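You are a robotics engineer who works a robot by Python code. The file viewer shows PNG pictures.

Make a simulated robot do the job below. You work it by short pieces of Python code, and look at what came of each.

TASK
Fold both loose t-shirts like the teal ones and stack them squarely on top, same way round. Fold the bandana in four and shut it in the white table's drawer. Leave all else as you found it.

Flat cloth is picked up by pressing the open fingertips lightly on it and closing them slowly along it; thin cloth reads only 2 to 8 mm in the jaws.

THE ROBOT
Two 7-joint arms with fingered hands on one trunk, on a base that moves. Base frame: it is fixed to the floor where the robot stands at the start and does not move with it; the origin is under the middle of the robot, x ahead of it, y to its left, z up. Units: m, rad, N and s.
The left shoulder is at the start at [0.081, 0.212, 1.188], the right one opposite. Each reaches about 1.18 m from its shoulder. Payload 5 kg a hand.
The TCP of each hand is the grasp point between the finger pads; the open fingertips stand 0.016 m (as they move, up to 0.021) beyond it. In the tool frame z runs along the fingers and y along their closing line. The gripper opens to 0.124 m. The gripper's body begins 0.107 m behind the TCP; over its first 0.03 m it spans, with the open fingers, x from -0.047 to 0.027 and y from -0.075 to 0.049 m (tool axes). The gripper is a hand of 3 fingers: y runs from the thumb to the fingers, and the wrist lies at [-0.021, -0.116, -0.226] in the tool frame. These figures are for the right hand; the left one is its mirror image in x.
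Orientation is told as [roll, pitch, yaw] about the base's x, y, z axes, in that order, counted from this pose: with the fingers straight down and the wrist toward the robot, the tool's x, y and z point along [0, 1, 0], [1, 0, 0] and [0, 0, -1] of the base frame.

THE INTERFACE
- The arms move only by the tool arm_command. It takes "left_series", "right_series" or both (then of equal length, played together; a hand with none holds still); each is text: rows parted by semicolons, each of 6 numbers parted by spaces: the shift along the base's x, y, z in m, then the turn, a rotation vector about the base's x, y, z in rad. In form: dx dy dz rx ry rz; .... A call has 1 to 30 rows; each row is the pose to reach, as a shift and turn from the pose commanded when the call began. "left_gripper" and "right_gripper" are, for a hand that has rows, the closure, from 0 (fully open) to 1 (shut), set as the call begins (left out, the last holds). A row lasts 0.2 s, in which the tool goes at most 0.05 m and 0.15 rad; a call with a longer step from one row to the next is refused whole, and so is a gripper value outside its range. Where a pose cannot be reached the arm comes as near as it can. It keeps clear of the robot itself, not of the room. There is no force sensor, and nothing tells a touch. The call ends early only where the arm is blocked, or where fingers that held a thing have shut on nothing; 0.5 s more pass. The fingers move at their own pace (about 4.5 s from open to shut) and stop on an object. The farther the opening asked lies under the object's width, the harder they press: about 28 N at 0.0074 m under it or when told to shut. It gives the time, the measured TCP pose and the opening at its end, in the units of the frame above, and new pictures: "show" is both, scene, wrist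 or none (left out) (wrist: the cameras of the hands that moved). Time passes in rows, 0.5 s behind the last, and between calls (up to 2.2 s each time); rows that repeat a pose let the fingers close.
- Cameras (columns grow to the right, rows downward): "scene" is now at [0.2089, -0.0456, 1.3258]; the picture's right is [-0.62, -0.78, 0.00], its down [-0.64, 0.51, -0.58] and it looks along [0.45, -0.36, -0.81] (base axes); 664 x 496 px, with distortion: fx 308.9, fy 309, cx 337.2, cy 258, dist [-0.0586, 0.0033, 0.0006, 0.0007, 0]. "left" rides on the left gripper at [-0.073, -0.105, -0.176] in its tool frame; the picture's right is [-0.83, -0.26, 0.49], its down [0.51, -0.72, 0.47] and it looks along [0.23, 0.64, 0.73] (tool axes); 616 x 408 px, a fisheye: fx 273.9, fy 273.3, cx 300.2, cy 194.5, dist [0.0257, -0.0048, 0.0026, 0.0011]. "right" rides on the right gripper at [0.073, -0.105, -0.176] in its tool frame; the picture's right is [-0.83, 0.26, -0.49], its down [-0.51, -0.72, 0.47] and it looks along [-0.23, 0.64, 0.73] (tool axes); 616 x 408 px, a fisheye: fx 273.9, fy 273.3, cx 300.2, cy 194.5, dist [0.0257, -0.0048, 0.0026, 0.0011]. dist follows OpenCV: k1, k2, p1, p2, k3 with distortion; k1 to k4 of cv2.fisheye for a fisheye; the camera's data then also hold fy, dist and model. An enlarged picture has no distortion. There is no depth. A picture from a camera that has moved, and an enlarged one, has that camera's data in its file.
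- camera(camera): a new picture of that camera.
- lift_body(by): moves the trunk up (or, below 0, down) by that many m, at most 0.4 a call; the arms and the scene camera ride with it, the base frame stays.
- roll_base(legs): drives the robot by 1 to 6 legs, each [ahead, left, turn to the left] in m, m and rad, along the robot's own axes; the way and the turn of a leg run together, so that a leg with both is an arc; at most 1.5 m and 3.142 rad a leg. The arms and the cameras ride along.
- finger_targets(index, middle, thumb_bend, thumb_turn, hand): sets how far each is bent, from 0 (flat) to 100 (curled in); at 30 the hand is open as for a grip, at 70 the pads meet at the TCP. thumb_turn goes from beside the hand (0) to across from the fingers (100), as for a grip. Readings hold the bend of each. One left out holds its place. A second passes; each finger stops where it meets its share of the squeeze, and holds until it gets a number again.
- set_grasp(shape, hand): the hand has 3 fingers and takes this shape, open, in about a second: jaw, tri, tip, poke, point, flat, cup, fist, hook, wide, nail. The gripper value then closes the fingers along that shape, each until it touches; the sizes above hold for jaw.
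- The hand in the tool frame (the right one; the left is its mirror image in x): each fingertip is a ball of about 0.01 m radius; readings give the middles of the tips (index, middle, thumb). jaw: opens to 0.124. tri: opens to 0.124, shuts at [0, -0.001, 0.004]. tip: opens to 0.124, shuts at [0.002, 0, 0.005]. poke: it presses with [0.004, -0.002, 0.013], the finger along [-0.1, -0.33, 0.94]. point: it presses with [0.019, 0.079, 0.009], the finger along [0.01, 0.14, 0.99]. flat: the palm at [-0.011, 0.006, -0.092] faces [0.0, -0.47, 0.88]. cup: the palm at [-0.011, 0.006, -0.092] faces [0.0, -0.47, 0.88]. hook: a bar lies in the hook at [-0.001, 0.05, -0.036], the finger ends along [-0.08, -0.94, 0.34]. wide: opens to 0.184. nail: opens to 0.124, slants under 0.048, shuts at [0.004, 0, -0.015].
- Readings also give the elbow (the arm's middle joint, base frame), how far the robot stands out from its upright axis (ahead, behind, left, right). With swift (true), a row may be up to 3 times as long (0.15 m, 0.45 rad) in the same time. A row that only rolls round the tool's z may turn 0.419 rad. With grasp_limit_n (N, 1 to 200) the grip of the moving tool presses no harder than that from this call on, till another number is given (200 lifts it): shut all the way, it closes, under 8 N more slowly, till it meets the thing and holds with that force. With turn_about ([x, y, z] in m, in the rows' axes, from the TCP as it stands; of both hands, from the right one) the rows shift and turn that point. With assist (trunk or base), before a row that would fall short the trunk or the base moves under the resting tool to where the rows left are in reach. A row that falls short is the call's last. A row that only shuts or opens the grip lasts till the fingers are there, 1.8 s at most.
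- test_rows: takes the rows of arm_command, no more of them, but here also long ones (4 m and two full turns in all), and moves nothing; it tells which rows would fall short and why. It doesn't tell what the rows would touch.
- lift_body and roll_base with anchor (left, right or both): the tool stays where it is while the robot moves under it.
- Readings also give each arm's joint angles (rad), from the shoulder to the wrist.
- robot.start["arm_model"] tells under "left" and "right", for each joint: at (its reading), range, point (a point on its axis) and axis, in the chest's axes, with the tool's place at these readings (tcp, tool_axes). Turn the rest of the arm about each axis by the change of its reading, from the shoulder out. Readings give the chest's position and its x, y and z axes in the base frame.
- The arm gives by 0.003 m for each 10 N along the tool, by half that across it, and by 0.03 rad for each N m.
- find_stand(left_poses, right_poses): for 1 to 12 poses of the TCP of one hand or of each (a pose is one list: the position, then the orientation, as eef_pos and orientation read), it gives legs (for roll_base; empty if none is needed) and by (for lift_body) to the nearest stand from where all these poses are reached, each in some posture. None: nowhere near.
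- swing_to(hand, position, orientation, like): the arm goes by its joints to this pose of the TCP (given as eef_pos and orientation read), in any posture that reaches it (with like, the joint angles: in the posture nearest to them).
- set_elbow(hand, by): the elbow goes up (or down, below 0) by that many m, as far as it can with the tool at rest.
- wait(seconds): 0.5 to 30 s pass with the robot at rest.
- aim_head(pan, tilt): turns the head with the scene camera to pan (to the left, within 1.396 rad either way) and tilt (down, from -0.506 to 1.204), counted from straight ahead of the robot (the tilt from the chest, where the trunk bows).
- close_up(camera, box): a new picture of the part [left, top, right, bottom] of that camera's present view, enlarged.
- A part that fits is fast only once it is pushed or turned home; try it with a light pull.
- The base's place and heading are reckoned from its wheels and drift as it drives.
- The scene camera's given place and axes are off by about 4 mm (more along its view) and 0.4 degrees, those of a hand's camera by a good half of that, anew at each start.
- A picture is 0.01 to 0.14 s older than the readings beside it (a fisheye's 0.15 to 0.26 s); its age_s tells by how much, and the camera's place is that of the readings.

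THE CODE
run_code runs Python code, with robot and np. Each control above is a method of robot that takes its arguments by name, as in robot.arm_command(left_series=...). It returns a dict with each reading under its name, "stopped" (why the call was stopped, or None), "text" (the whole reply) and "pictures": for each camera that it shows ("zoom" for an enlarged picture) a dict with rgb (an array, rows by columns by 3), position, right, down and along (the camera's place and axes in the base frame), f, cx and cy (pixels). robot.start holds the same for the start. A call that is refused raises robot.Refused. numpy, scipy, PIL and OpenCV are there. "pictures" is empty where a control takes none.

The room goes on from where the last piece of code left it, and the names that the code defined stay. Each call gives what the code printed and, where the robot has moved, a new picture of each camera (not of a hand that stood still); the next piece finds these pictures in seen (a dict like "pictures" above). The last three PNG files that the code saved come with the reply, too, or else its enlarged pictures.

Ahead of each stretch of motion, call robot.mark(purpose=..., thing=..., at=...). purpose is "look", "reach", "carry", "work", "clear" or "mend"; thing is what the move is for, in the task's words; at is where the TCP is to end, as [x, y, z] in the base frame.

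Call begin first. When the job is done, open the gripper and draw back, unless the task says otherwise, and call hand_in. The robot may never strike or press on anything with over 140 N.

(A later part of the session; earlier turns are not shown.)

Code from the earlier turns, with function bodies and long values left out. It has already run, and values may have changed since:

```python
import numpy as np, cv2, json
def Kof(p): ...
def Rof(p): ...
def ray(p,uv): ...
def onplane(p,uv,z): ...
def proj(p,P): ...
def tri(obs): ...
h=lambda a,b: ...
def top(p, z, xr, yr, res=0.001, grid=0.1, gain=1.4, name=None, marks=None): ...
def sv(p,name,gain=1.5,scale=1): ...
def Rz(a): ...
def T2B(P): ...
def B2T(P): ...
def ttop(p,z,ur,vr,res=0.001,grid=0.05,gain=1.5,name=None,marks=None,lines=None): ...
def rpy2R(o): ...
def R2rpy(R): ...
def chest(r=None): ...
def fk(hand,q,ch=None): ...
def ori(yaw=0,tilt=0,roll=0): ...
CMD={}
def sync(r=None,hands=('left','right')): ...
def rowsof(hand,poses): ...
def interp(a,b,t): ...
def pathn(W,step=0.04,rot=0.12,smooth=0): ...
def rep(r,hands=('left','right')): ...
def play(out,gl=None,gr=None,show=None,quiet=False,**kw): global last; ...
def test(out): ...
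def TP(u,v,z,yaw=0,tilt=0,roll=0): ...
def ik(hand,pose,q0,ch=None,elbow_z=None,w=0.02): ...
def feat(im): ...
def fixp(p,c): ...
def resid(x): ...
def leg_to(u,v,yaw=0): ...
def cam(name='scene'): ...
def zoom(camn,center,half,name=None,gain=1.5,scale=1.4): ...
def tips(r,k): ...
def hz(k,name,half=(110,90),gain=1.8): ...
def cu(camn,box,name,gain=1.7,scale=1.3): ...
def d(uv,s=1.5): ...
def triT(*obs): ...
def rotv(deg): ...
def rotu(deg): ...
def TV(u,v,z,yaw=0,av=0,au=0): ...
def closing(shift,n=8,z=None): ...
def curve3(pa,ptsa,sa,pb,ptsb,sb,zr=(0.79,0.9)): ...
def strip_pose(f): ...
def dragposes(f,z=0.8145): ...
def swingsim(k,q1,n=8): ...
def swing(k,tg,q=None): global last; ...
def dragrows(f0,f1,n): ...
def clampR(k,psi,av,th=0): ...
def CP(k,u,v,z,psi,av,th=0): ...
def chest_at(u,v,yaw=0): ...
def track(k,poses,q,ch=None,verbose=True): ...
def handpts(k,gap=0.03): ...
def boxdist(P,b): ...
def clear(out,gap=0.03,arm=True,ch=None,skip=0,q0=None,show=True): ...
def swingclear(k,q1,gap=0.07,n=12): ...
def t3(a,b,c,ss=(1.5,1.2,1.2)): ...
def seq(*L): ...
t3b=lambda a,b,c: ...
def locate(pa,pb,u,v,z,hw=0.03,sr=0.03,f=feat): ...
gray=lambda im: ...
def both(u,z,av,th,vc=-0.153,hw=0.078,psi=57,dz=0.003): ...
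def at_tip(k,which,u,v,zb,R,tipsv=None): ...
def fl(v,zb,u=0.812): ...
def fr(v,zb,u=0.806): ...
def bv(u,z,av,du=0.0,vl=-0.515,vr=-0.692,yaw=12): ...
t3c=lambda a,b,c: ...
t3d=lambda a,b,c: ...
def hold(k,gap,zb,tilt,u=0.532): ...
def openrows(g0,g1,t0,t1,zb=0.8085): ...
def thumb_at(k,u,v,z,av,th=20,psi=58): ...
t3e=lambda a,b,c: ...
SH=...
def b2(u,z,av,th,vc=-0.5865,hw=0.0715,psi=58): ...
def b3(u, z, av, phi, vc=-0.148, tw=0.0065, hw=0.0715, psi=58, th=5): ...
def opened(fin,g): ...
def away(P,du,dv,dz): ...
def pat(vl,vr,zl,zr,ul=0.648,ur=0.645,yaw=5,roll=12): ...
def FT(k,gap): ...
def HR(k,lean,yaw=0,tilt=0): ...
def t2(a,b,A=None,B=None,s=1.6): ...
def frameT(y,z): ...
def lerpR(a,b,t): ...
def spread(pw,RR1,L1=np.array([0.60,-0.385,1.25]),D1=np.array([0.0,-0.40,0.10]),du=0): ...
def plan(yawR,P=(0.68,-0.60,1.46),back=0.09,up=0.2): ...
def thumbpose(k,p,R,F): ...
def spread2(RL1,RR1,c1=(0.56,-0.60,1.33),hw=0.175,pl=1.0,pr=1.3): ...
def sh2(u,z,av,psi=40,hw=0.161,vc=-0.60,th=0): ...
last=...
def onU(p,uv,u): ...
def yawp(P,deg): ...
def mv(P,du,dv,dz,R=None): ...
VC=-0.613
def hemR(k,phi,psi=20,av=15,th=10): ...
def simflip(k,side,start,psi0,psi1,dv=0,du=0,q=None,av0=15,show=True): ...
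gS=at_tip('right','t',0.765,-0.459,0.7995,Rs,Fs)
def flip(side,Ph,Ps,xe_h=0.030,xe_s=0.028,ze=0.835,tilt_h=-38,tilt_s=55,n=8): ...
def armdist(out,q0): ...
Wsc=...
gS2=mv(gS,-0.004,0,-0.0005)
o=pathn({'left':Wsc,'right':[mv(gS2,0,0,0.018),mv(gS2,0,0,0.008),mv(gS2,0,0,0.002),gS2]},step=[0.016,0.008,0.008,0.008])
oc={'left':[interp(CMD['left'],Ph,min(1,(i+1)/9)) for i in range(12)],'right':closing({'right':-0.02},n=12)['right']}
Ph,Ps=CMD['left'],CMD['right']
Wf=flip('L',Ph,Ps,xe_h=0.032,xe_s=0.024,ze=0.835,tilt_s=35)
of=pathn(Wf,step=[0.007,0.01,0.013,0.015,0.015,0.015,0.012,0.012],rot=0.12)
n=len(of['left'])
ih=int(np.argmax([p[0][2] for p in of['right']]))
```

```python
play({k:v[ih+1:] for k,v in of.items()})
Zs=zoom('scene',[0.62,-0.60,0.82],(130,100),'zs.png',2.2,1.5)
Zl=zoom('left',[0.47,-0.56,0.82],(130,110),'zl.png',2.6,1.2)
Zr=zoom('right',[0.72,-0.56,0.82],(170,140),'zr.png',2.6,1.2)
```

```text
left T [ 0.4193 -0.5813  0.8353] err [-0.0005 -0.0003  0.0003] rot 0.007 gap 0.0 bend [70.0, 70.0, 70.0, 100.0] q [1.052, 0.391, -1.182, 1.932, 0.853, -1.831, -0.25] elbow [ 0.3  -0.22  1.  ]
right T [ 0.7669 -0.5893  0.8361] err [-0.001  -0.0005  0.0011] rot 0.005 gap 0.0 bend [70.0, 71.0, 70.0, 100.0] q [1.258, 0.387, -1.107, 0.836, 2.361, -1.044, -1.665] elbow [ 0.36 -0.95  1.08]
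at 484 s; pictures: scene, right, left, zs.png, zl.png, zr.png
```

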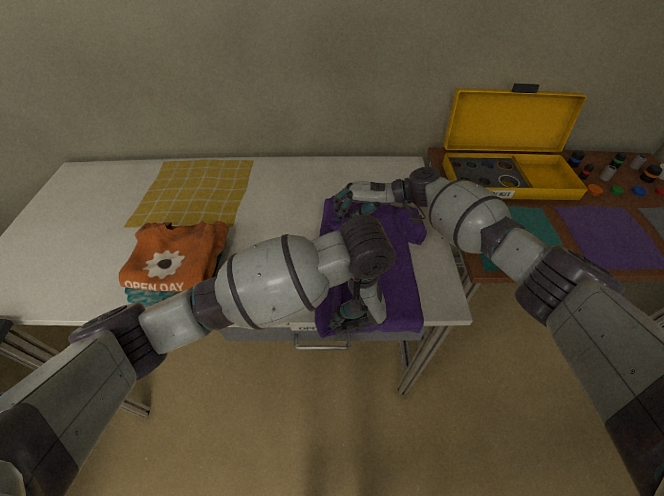

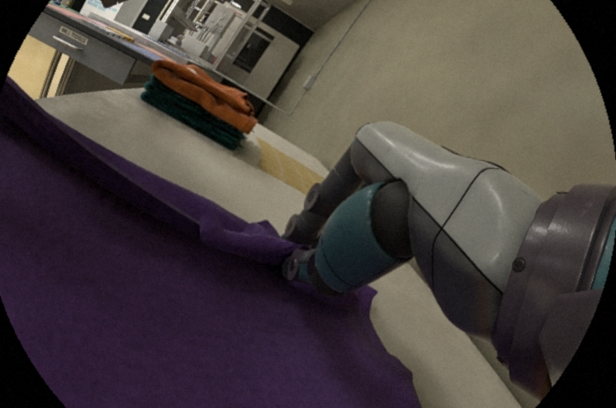

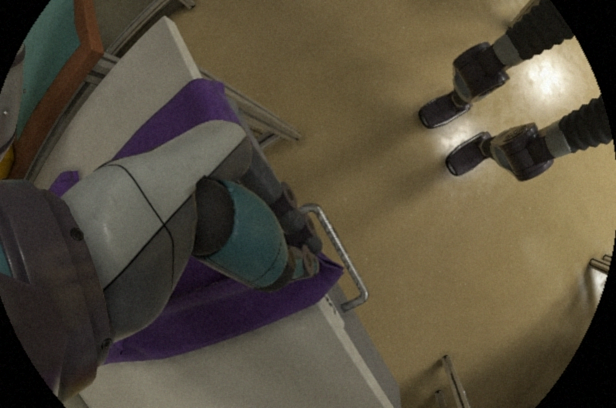

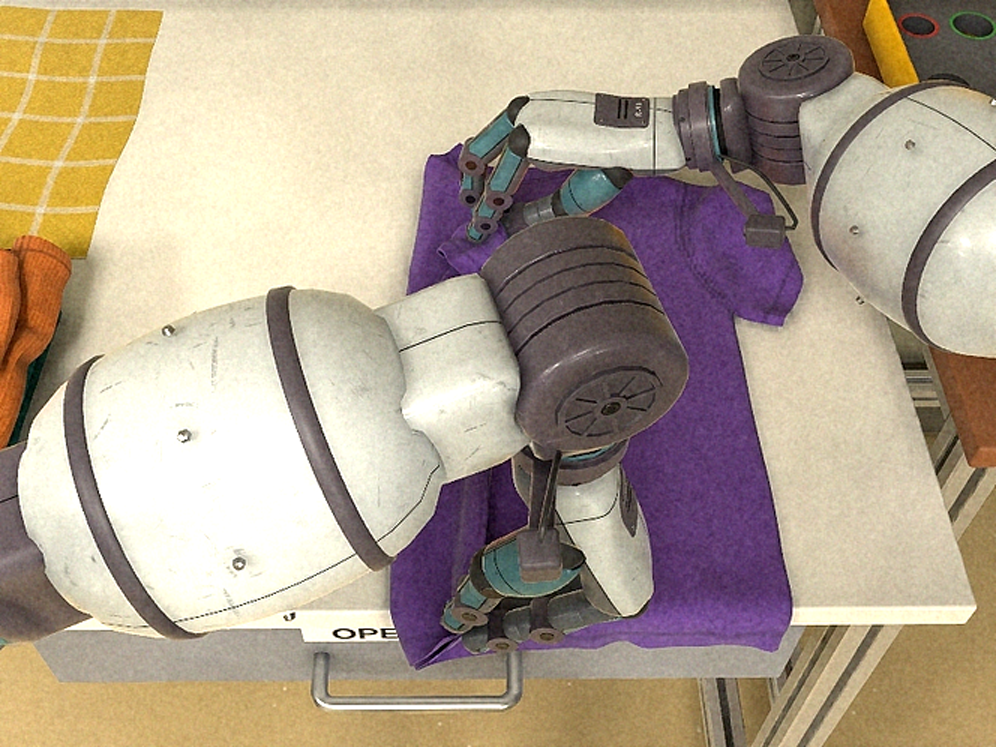

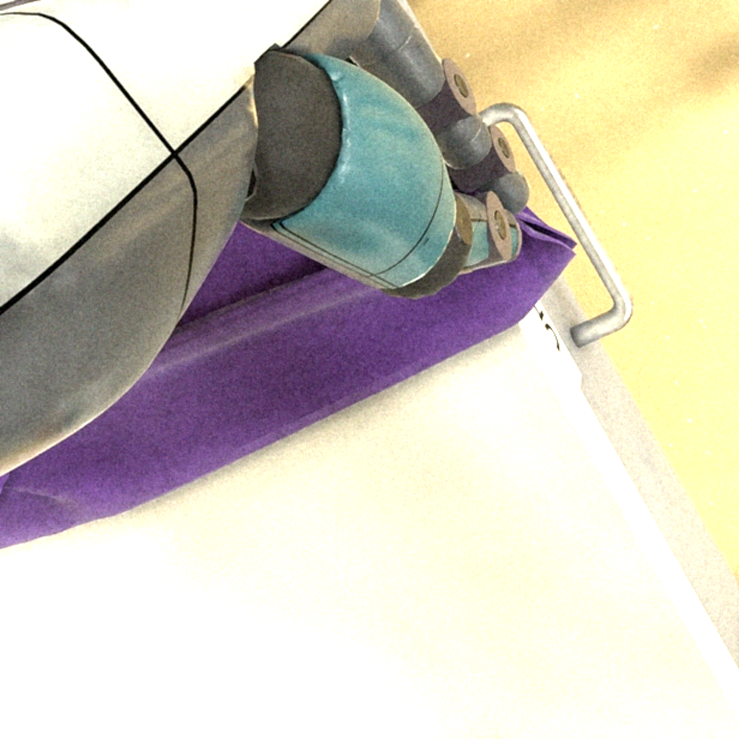

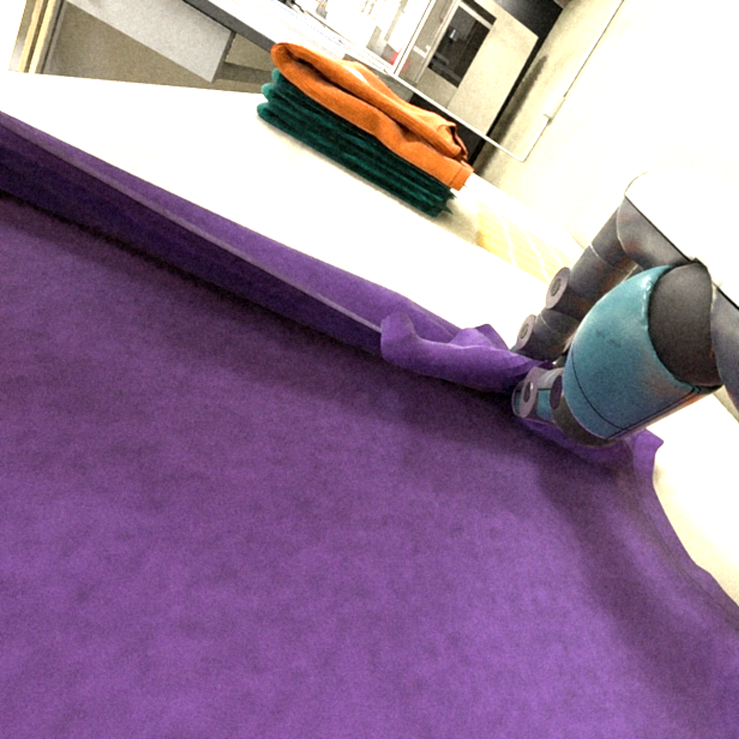

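```python
for uv in ((391,600),(390,570),(409,290),(416,240),(428,160),(790,600),(735,320),(488,490)): print(uv,B2T(onplane(Zs,[d(uv,1.5)],0.808))[0].round(3))
for uv in ((515,322),(350,400),(120,512)): print('L',uv,B2T(onplane(Zl,[d(uv,1.2)],0.808))[0].round(3))
print('hem fold tip',t3((416,668),None,(575,250),(1.5,1.2,1.2)))
```

```text
(391, 600) [ 0.443 -0.529  0.808]
(390, 570) [ 0.465 -0.527  0.808]
(409, 290) [ 0.715 -0.53   0.808]
(416, 240) [ 0.771 -0.533  0.808]
(428, 160) [ 0.87  -0.54   0.808]
(790, 600) [ 0.445 -0.789  0.808]
(735, 320) [ 0.685 -0.785  0.808]
(488, 490) [ 0.527 -0.592  0.808]
L (515, 322) [ 0.44  -0.527  0.808]
L (350, 400) [ 0.529 -0.525  0.808]
L (120, 512) [ 0.683 -0.521  0.808]
hem fold tip (array([ 0.3999, -0.545 ,  0.8061]), array([0.0032, 0.0032]))
at 484 s; pictures: none, as the robot has not moved
```

```python
tl,tr=tips(last,'left'),tips(last,'right'); print(tl,tr)
fl=tl[:2].mean(0); fr=tr[:2].mean(0)
RL=CMD['left'][1]
L1=at_tip('left','f',fl[0],fl[1]-0.003,fl[2]-0.016,RL,FT('left',0.026))
R1=at_tip('right','f',fr[0],fr[1]-0.004,0.8195,ori(84,6),FT('right',0.04))
o2={'left':[interp(CMD['left'],L1,min(1,(i+1)/5)) for i in range(8)],'right':[interp(CMD['right'],R1,min(1,(i+1)/7)) for i in range(8)]}
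sv_=dict(CMD); CMD.update({'left':L1,'right':R1})
o3=pathn({'left':[mv(L1,-0.004,-0.03,0.004),mv(L1,-0.012,-0.05,0.025),mv(L1,-0.02,-0.05,0.07,ori(-85,-20))],'right':[mv(R1,0,-0.03,-0.002),mv(R1,0,-0.06,0.002),mv(R1,-0.01,-0.085,0.06)]},step=[0.008,0.01,0.02],smooth=1)
CMD.update(sv_)
allo={k:o2[k]+o3[k] for k in o2}; r=test(allo); clear(allo,gap=0.03)
if 'every row' in r['text']:
    robot.mark(purpose='clear',thing='purple t-shirt, left side folded in',at=[float(x) for x in o3['right'][-1][0]])
    play(allo,gl=0.79,gr=0.68)
    Zs=zoom('scene',[0.62,-0.60,0.82],(130,100),'zs.png',2.2,1.5)
    Zl=zoom('left',[0.47,-0.56,0.82],(130,110),'zl.png',2.6,1.2)
    Zr=zoom('right',[0.72,-0.58,0.82],(170,140),'zr.png',2.6,1.2)
```

```text
[[ 0.4106 -0.5807  0.8296]
 [ 0.4309 -0.5809  0.8274]
 [ 0.4215 -0.5711  0.8385]] [[ 0.7585 -0.5828  0.8346]
 [ 0.7839 -0.5857  0.8352]
 [ 0.7675 -0.5966  0.8256]]
20 rows: every row is in reach
left fingertips at the last pose, as now bent (base frame): [[0.467, -0.571, 0.905], [0.488, -0.567, 0.902], [0.475, -0.557, 0.91]]
right fingertips at the last pose, as now bent (base frame): [[0.832, -0.593, 0.888], [0.857, -0.592, 0.889], [0.844, -0.609, 0.888]]
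left clear {'table': (0.008, 0, 1), 'drawer': (0.033, 0, 1)} ik worst 0.0 q end [ 0.99  0.43 -1.    2.12  0.95 -1.72 -0.17]
right clear {'table': (0.008, 0, 2), 'drawer': (0.03, 0, 2)} ik worst 0.0 q end [ 1.52  0.6  -1.43  1.14  2.03 -1.01 -1.19]
left T [ 0.396  -0.6196  0.9109] err [-0.0001 -0.0008  0.0003] rot 0.004 gap 0.0268 bend [62.0, 62.0, 62.0, 100.0] q [1.154, 0.499, -1.178, 2.121, 1.044, -1.58, -0.08] elbow [ 0.31 -0.17  1.05]
right T [ 0.7535 -0.7031  0.8921] err [-0.0006 -0.0002  0.0008] rot 0.007 gap 0.0402 bend [57.0, 57.0, 57.0, 100.0] q [1.532, 0.606, -1.443, 1.143, 2.042, -1.005, -1.187] elbow [ 0.37 -1.04  1.19]
at 490 s; pictures: scene, right, left, zs.png, zl.png, zr.png
```

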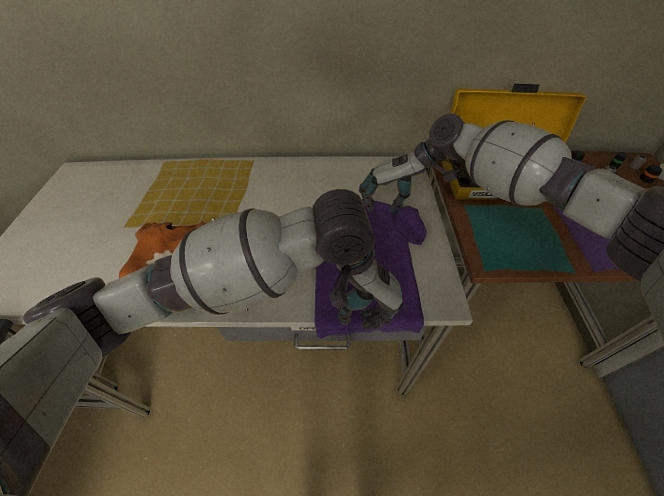

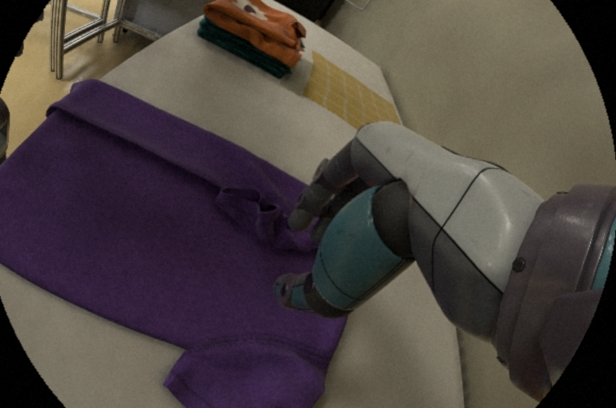

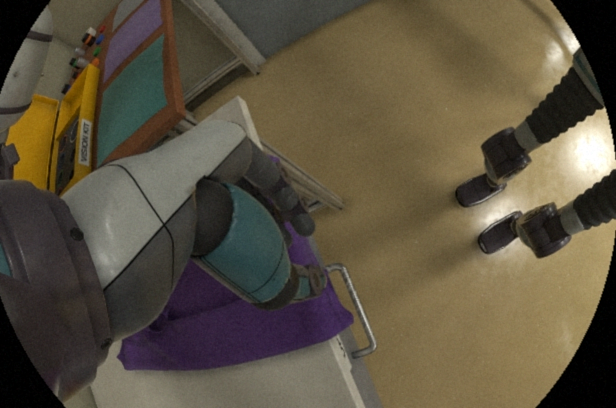

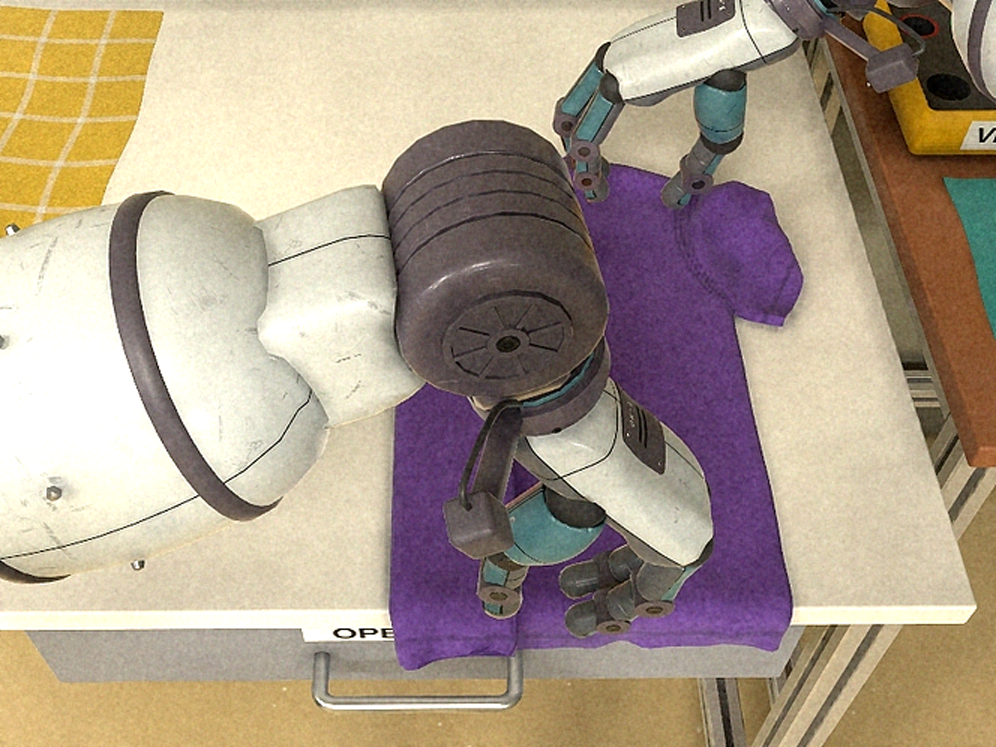

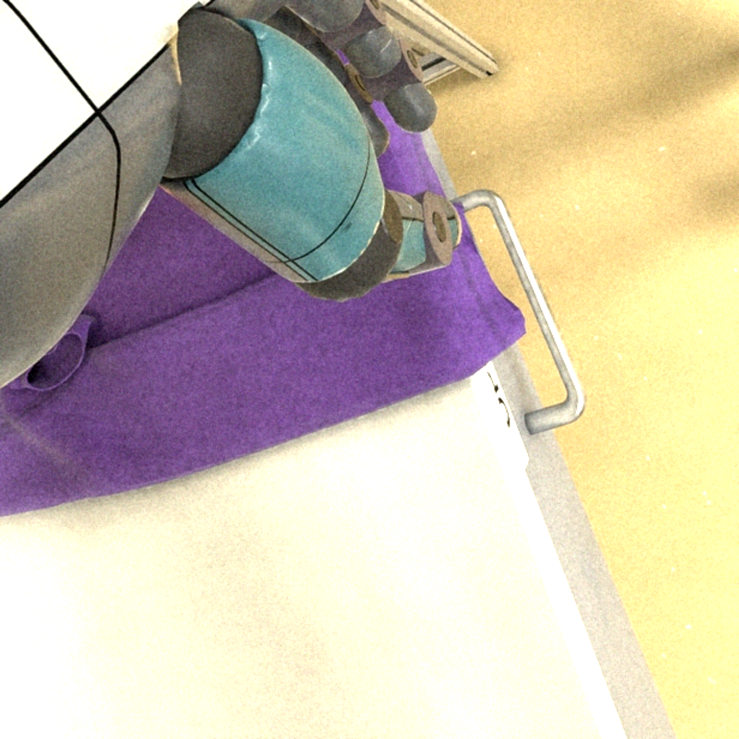

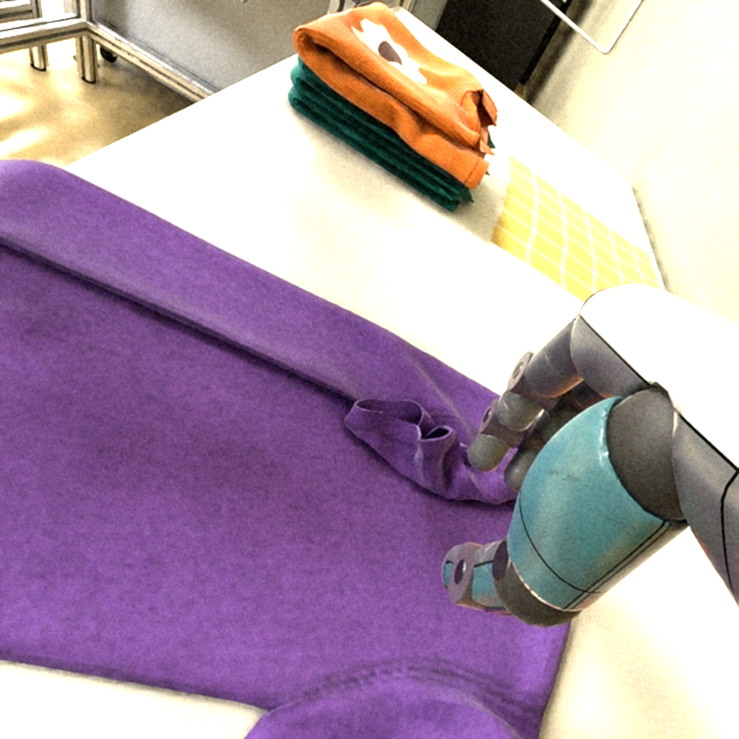

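```python
import inspect
rep(last)
p=cam('scene'); sv(p,'s.png',1.5,1.5)
ttop(p,0.805,(0.35,1.0),(-0.95,-0.35),res=0.0008,name='t.png')
pr=cam('right'); sv(pr,'r.png',1.6,1.5)
```

```text
left T [ 0.396  -0.6196  0.9109] err [-0.0001 -0.0008  0.0003] rot 0.004 gap 0.0268 bend [62.0, 62.0, 62.0, 100.0] q [1.154, 0.499, -1.178, 2.121, 1.044, -1.58, -0.08] elbow [ 0.31 -0.17  1.05]
right T [ 0.7535 -0.7031  0.8921] err [-0.0006 -0.0002  0.0008] rot 0.007 gap 0.0402 bend [57.0, 57.0, 57.0, 100.0] q [1.532, 0.606, -1.443, 1.143, 2.042, -1.005, -1.187] elbow [ 0.37 -1.04  1.19]
at 490 s; pictures: s.png, t.png, r.png
```

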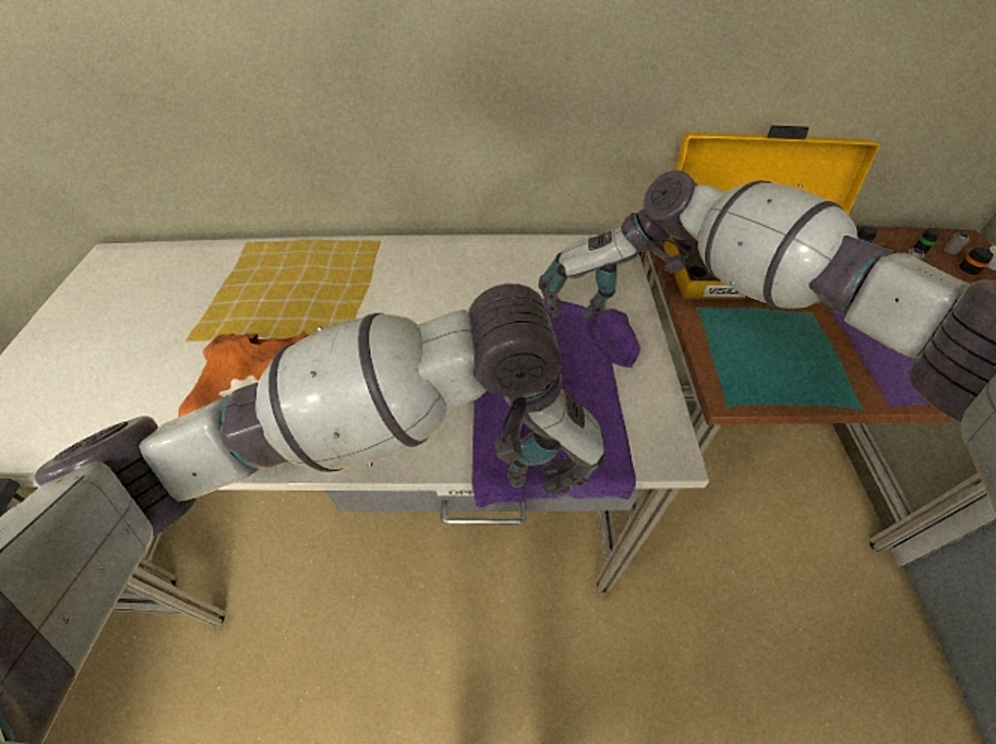

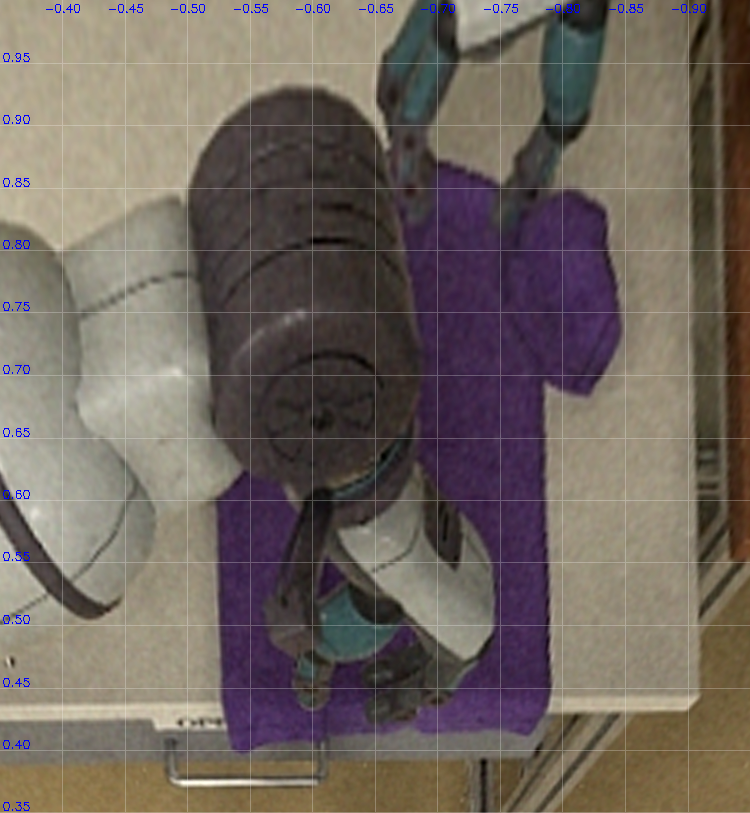

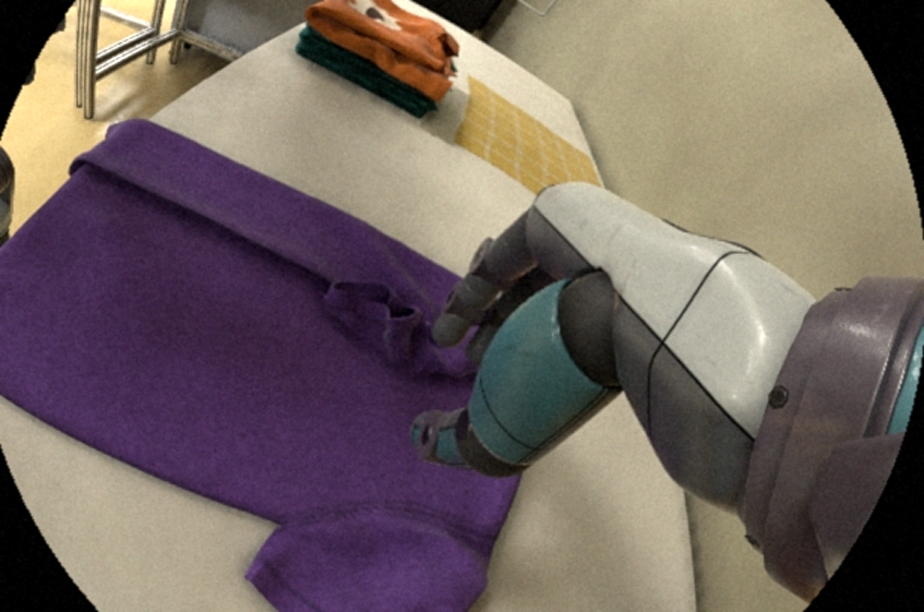

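```python
zoom('right',[0.74,-0.59,0.82],(80,60),'a.png',2.2,1.4)
zoom('right',[0.76,-0.80,0.82],(110,80),'b.png',2.2,1.4)
ttop(pr,0.805,(0.38,0.95),(-0.90,-0.45),res=0.0007,name='t.png',gain=2.0)
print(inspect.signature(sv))
```

```text
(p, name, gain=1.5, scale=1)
at 490 s; pictures: a.png, b.png, t.png
```

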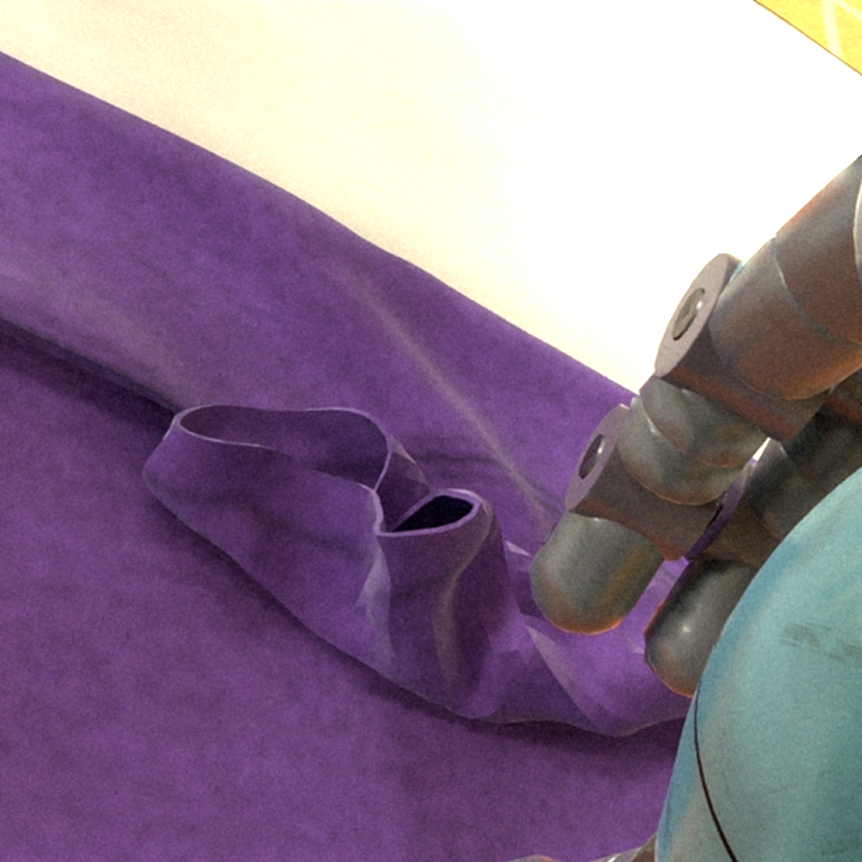

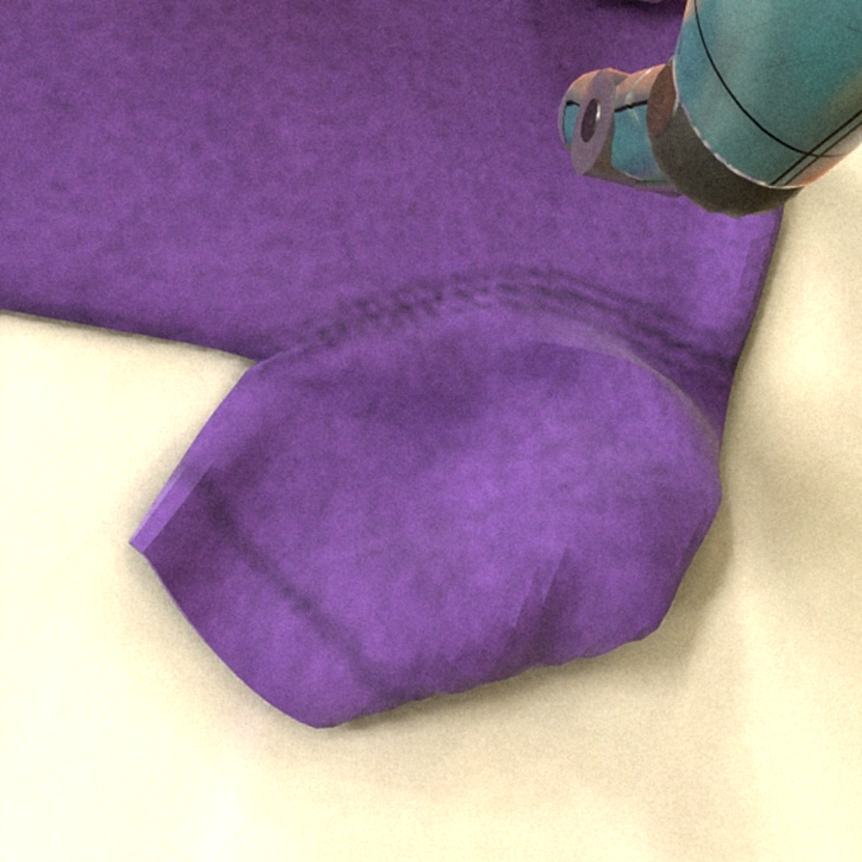

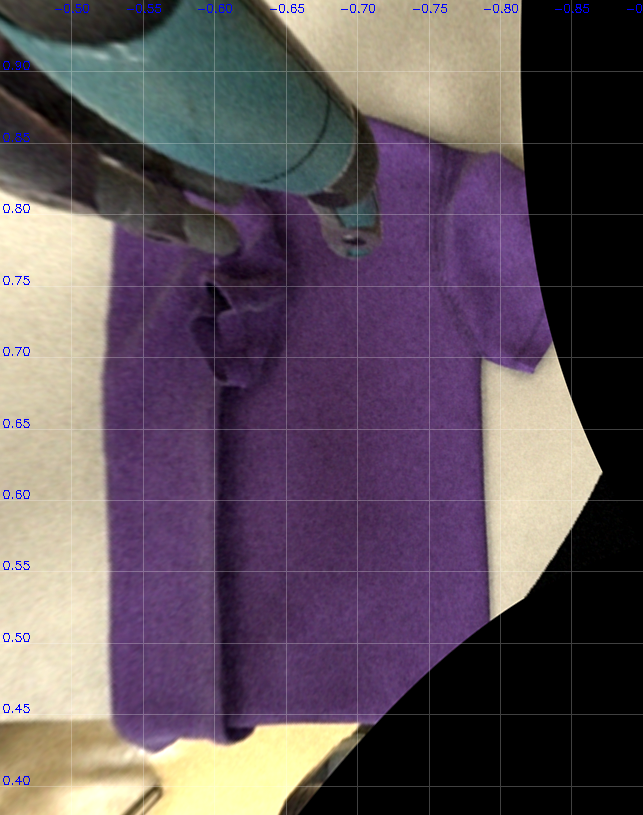

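```python
ps=robot.start['pictures']['scene']; sv(ps,'a.png',1.4,1.6)
for uv in [(900/1.5,530/1.5),(875/1.5,545/1.5),(996/1.5,480/1.5),(996/1.5,700/1.5),(600/1.5,590/1.5),(645/1.5,490/1.5)]:
    print(uv,[B2T(onplane(p,uv,z)).round(3) for z in (0,0.4,0.78)])
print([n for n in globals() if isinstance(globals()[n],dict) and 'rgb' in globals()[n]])
```

```text
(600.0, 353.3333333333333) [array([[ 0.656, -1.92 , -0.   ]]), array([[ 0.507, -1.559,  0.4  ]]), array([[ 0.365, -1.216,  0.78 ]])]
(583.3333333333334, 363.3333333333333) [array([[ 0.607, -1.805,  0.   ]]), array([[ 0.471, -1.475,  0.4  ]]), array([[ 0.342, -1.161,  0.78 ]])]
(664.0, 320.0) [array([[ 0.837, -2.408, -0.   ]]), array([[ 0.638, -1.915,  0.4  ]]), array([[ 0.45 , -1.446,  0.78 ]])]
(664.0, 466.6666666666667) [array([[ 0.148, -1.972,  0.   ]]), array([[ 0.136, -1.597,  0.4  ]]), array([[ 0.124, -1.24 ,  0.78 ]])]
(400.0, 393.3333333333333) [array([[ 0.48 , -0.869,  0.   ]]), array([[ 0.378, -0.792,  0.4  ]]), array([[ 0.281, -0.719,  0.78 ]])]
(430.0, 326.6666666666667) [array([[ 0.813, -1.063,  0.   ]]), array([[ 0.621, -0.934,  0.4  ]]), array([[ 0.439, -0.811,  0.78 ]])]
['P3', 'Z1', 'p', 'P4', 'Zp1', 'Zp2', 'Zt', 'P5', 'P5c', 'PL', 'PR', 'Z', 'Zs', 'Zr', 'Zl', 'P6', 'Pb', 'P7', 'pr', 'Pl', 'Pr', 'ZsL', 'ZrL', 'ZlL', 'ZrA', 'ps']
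at 490 s; pictures: a.png
```

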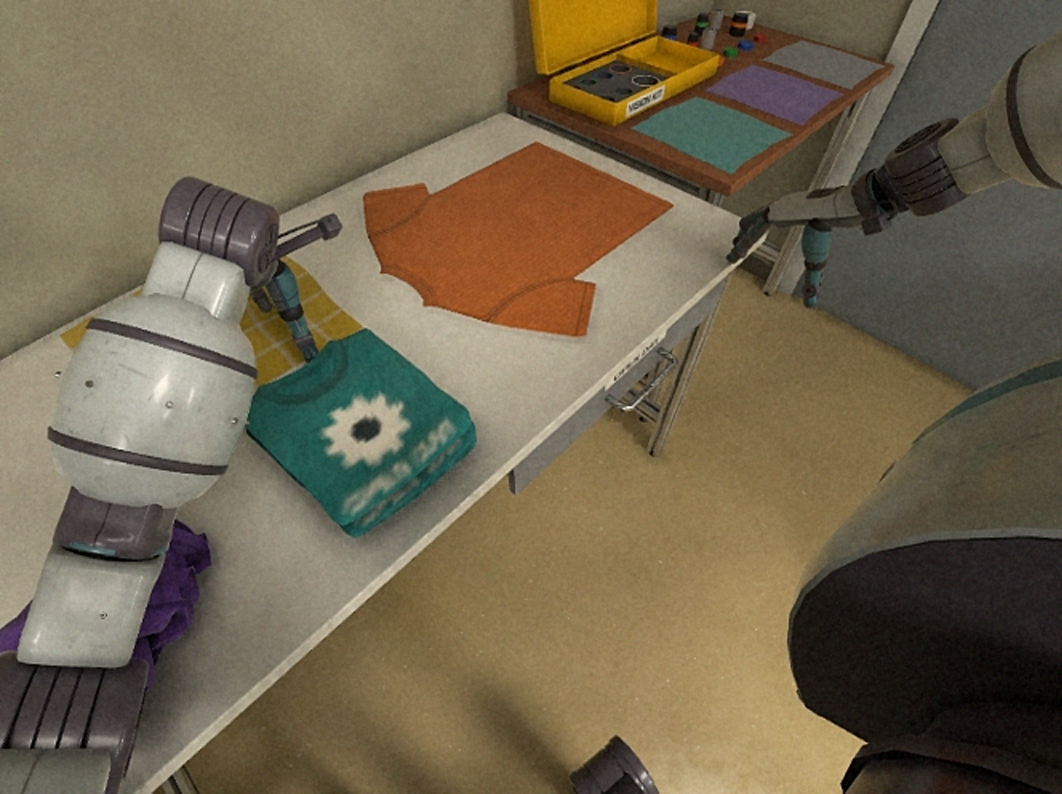

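```python
ZrB=zoom('right',[0.74,-0.59,0.82],(80,60),None)
EDGE=-0.790
pre=thumb_at('right',0.428,EDGE-0.04,0.745,36)
print(B2T(pre[0]))
R1=lerpR(CMD['right'][1],pre[1],0.25); R2=lerpR(CMD['right'][1],pre[1],0.7)
Wr=[(T2B([0.60,-0.79,0.925]),R1),(T2B([0.42,-0.85,0.90]),R2),mv(pre,-0.035,-0.015,0.035),mv(pre,-0.008,-0.003,0.0)]
Lt=TP(0.725,-0.535,0.875,-78,-6)
Wl=[TP(0.44,-0.56,0.925,-84,-17),TP(0.58,-0.53,0.925,-81,-11),TP(0.68,-0.525,0.90,-79,-8),Lt]
out=pathn({'left':Wl,'right':Wr},step=0.04,rot=0.11,smooth=2)
test(out); q=clear(out,gap=0.056); armdist(out,{k:np.array(last[k+'_joint angles']) for k in out})
```

```text
[ 0.4093 -0.8209  0.7805]
19 rows: every row is in reach
left fingertips at the last pose, as now bent (base frame): [[0.788, -0.46, 0.868], [0.811, -0.451, 0.868], [0.78, -0.413, 0.874]]
right fingertips at the last pose, as now bent (base frame): [[0.494, -0.755, 0.803], [0.511, -0.764, 0.815], [0.526, -0.773, 0.755]]
left clear {} ik worst 0.0 q end [ 1.26  0.43 -0.97  1.28  1.31 -1.27 -0.75]
right clear {'table': (0.026, 17, 2), 'drawer': (0.038, 18, 2)} ik worst 0.0 q end [ 0.14  0.57 -0.21  1.32  2.8  -1.58 -2.78]
arm distance (0.147, 5)
at 490 s; pictures: scene, 1162_zoom.png
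```

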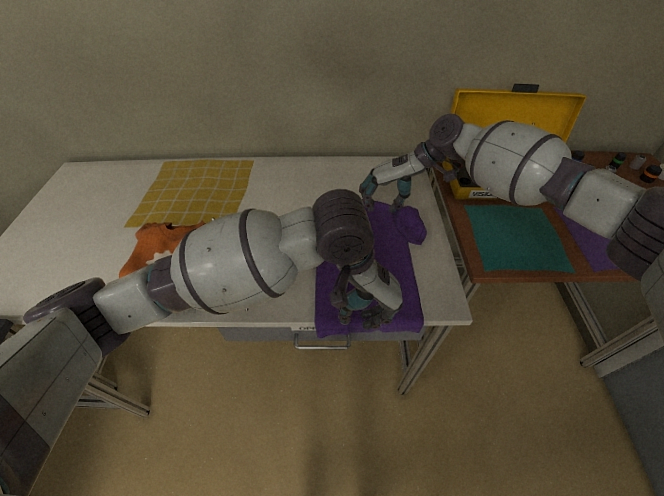

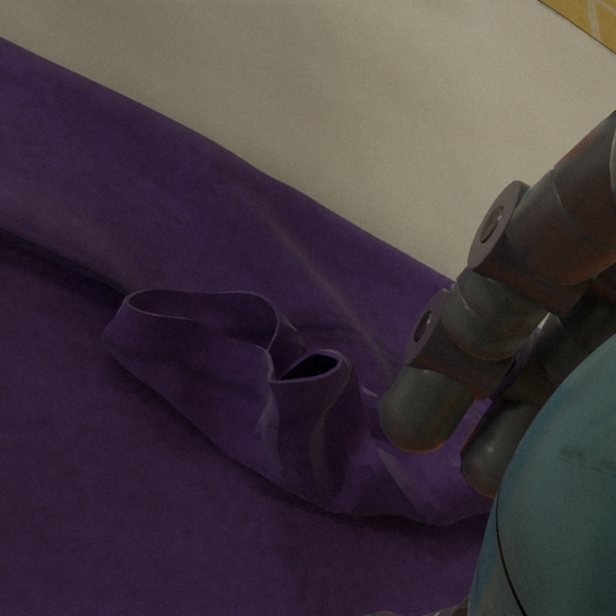

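```python
for ez in (0.95,1.0,1.05,1.1,1.15,1.2):
    r_=ik('right',pre,q['right'],None,elbow_z=ez); print(ez,r_[0].round(2),round(r_[1],4),round(r_[2],3),B2T(r_[3]).round(2))
vi=EDGE+0.025
scoop=[thumb_at('right',0.438,vi,0.748,40),thumb_at('right',0.4385,vi,0.757,40),thumb_at('right',0.428,vi,0.770,30),thumb_at('right',0.4235,vi,0.783,18)]
Ph=at_tip('right','t',0.4225,vi,0.780,clampR('right',58,12,18),SH['right'])
Ps=at_tip('left','t',0.765,VC-0.155,0.799,ori(-76,2),FT('left',0.043)); Ps2=(Ps[0]-0.02*Ps[1][:,1],Ps[1])
print(B2T(Ph[0]),B2T(Ps[0]),B2T(Ps2[0]))
F=flip('R',Ph,Ps2,xe_h=0.032,xe_s=0.024,ze=0.835,tilt_s=35)
full={'right':out['right'][2::3]+[pre]+scoop+[Ph]+F['right'],'left':out['left'][2::3]+[Lt]+[TP(0.725,-0.60,0.835,-78,-6),TP(0.725,-0.68,0.835,-78,-6),mv(Ps,0,0,0.04),Ps,Ps2]+F['left']}
test(full); clear(full,gap=0.02); armdist(full,{k:np.array(last[k+'_joint angles']) for k in out})
```

```text
0.95 [ 0.17  0.59 -0.26  1.31  2.83 -1.56 -2.81] 0.0 0.0 [-0.04 -1.05  0.92]
1.0 [ 0.17  0.59 -0.26  1.31  2.83 -1.56 -2.81] 0.0001 0.001 [-0.04 -1.05  0.92]
1.05 [ 0.17  0.59 -0.26  1.31  2.83 -1.56 -2.81] 0.0002 0.002 [-0.04 -1.05  0.92]
1.1 [ 0.17  0.59 -0.26  1.31  2.83 -1.56 -2.81] 0.0003 0.003 [-0.04 -1.05  0.92]
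1.15 [ 0.17  0.59 -0.26  1.31  2.83 -1.56 -2.81] 0.0004 0.003 [-0.04 -1.05  0.92]
1.2 [ 0.17  0.59 -0.26  1.31  2.83 -1.56 -2.81] 0.0005 0.004 [-0.04 -1.06  0.92]
[ 0.4199 -0.7653  0.8014] [ 0.7728 -0.7994  0.8141] [ 0.768  -0.78    0.8134]
20 rows: every row is in reach
left fingertips at the last pose, as now bent (base frame): [[0.847, -0.553, 0.844], [0.871, -0.547, 0.844], [0.846, -0.513, 0.818]]
right fingertips at the last pose, as now bent (base frame): [[0.492, -0.571, 0.815], [0.515, -0.567, 0.814], [0.506, -0.616, 0.852]]
right clear {'table': (0.002, 8, 2), 'drawer': (0.016, 8, 2)} ik worst 0.0001 q end [ 1.15  0.56 -1.29  2.    0.96 -1.7  -0.22]
left clear {'table': (-0.001, 11, 2), 'drawer': (0.021, 11, 2)} ik worst 0.0 q end [ 1.12  0.17 -0.58  0.8   1.78 -1.19 -1.53]
arm distance (0.141, 19)
at 490 s; pictures: scene
```

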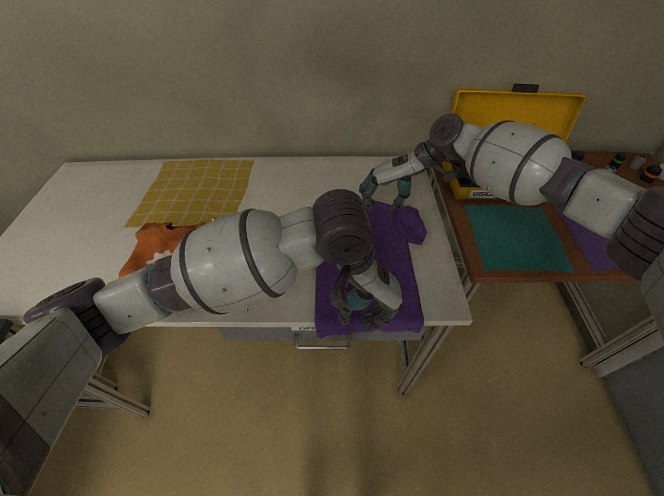

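```python
robot.mark(purpose='reach',thing='purple t-shirt: right hem corner and sleeves',at=[float(x) for x in pre[0]])
play(out,gl=0.66,gr=0.55)
Zs=zoom('scene',[0.65,-0.66,0.81],(110,95),'a.png',1.9,1.4)
Zl=zoom('left',[0.74,-0.62,0.82],(90,70),'b.png',2.0,1.4)
Zr=zoom('right',[0.43,-0.78,0.79],(110,90),'c.png',2.0,1.4)
```

```text
left T [ 0.7245 -0.5358  0.8752] err [-0.0004 -0.0009  0.0002] rot 0.008 gap 0.0414 bend [57.0, 56.0, 57.0, 100.0] q [1.265, 0.424, -0.967, 1.278, 1.314, -1.276, -0.761] elbow [ 0.36 -0.2   1.08]
right T [ 0.4003 -0.8241  0.7814] err [-0.0009 -0.0004  0.0009] rot 0.007 gap 0.054 bend [52.0, 52.0, 54.0, 100.0] q [0.129, 0.375, 0.066, 1.325, 2.55, -1.676, -2.587] elbow [-0.06 -0.97  0.88]
at 495 s; pictures: scene, right, left, a.png, b.png, c.png
```

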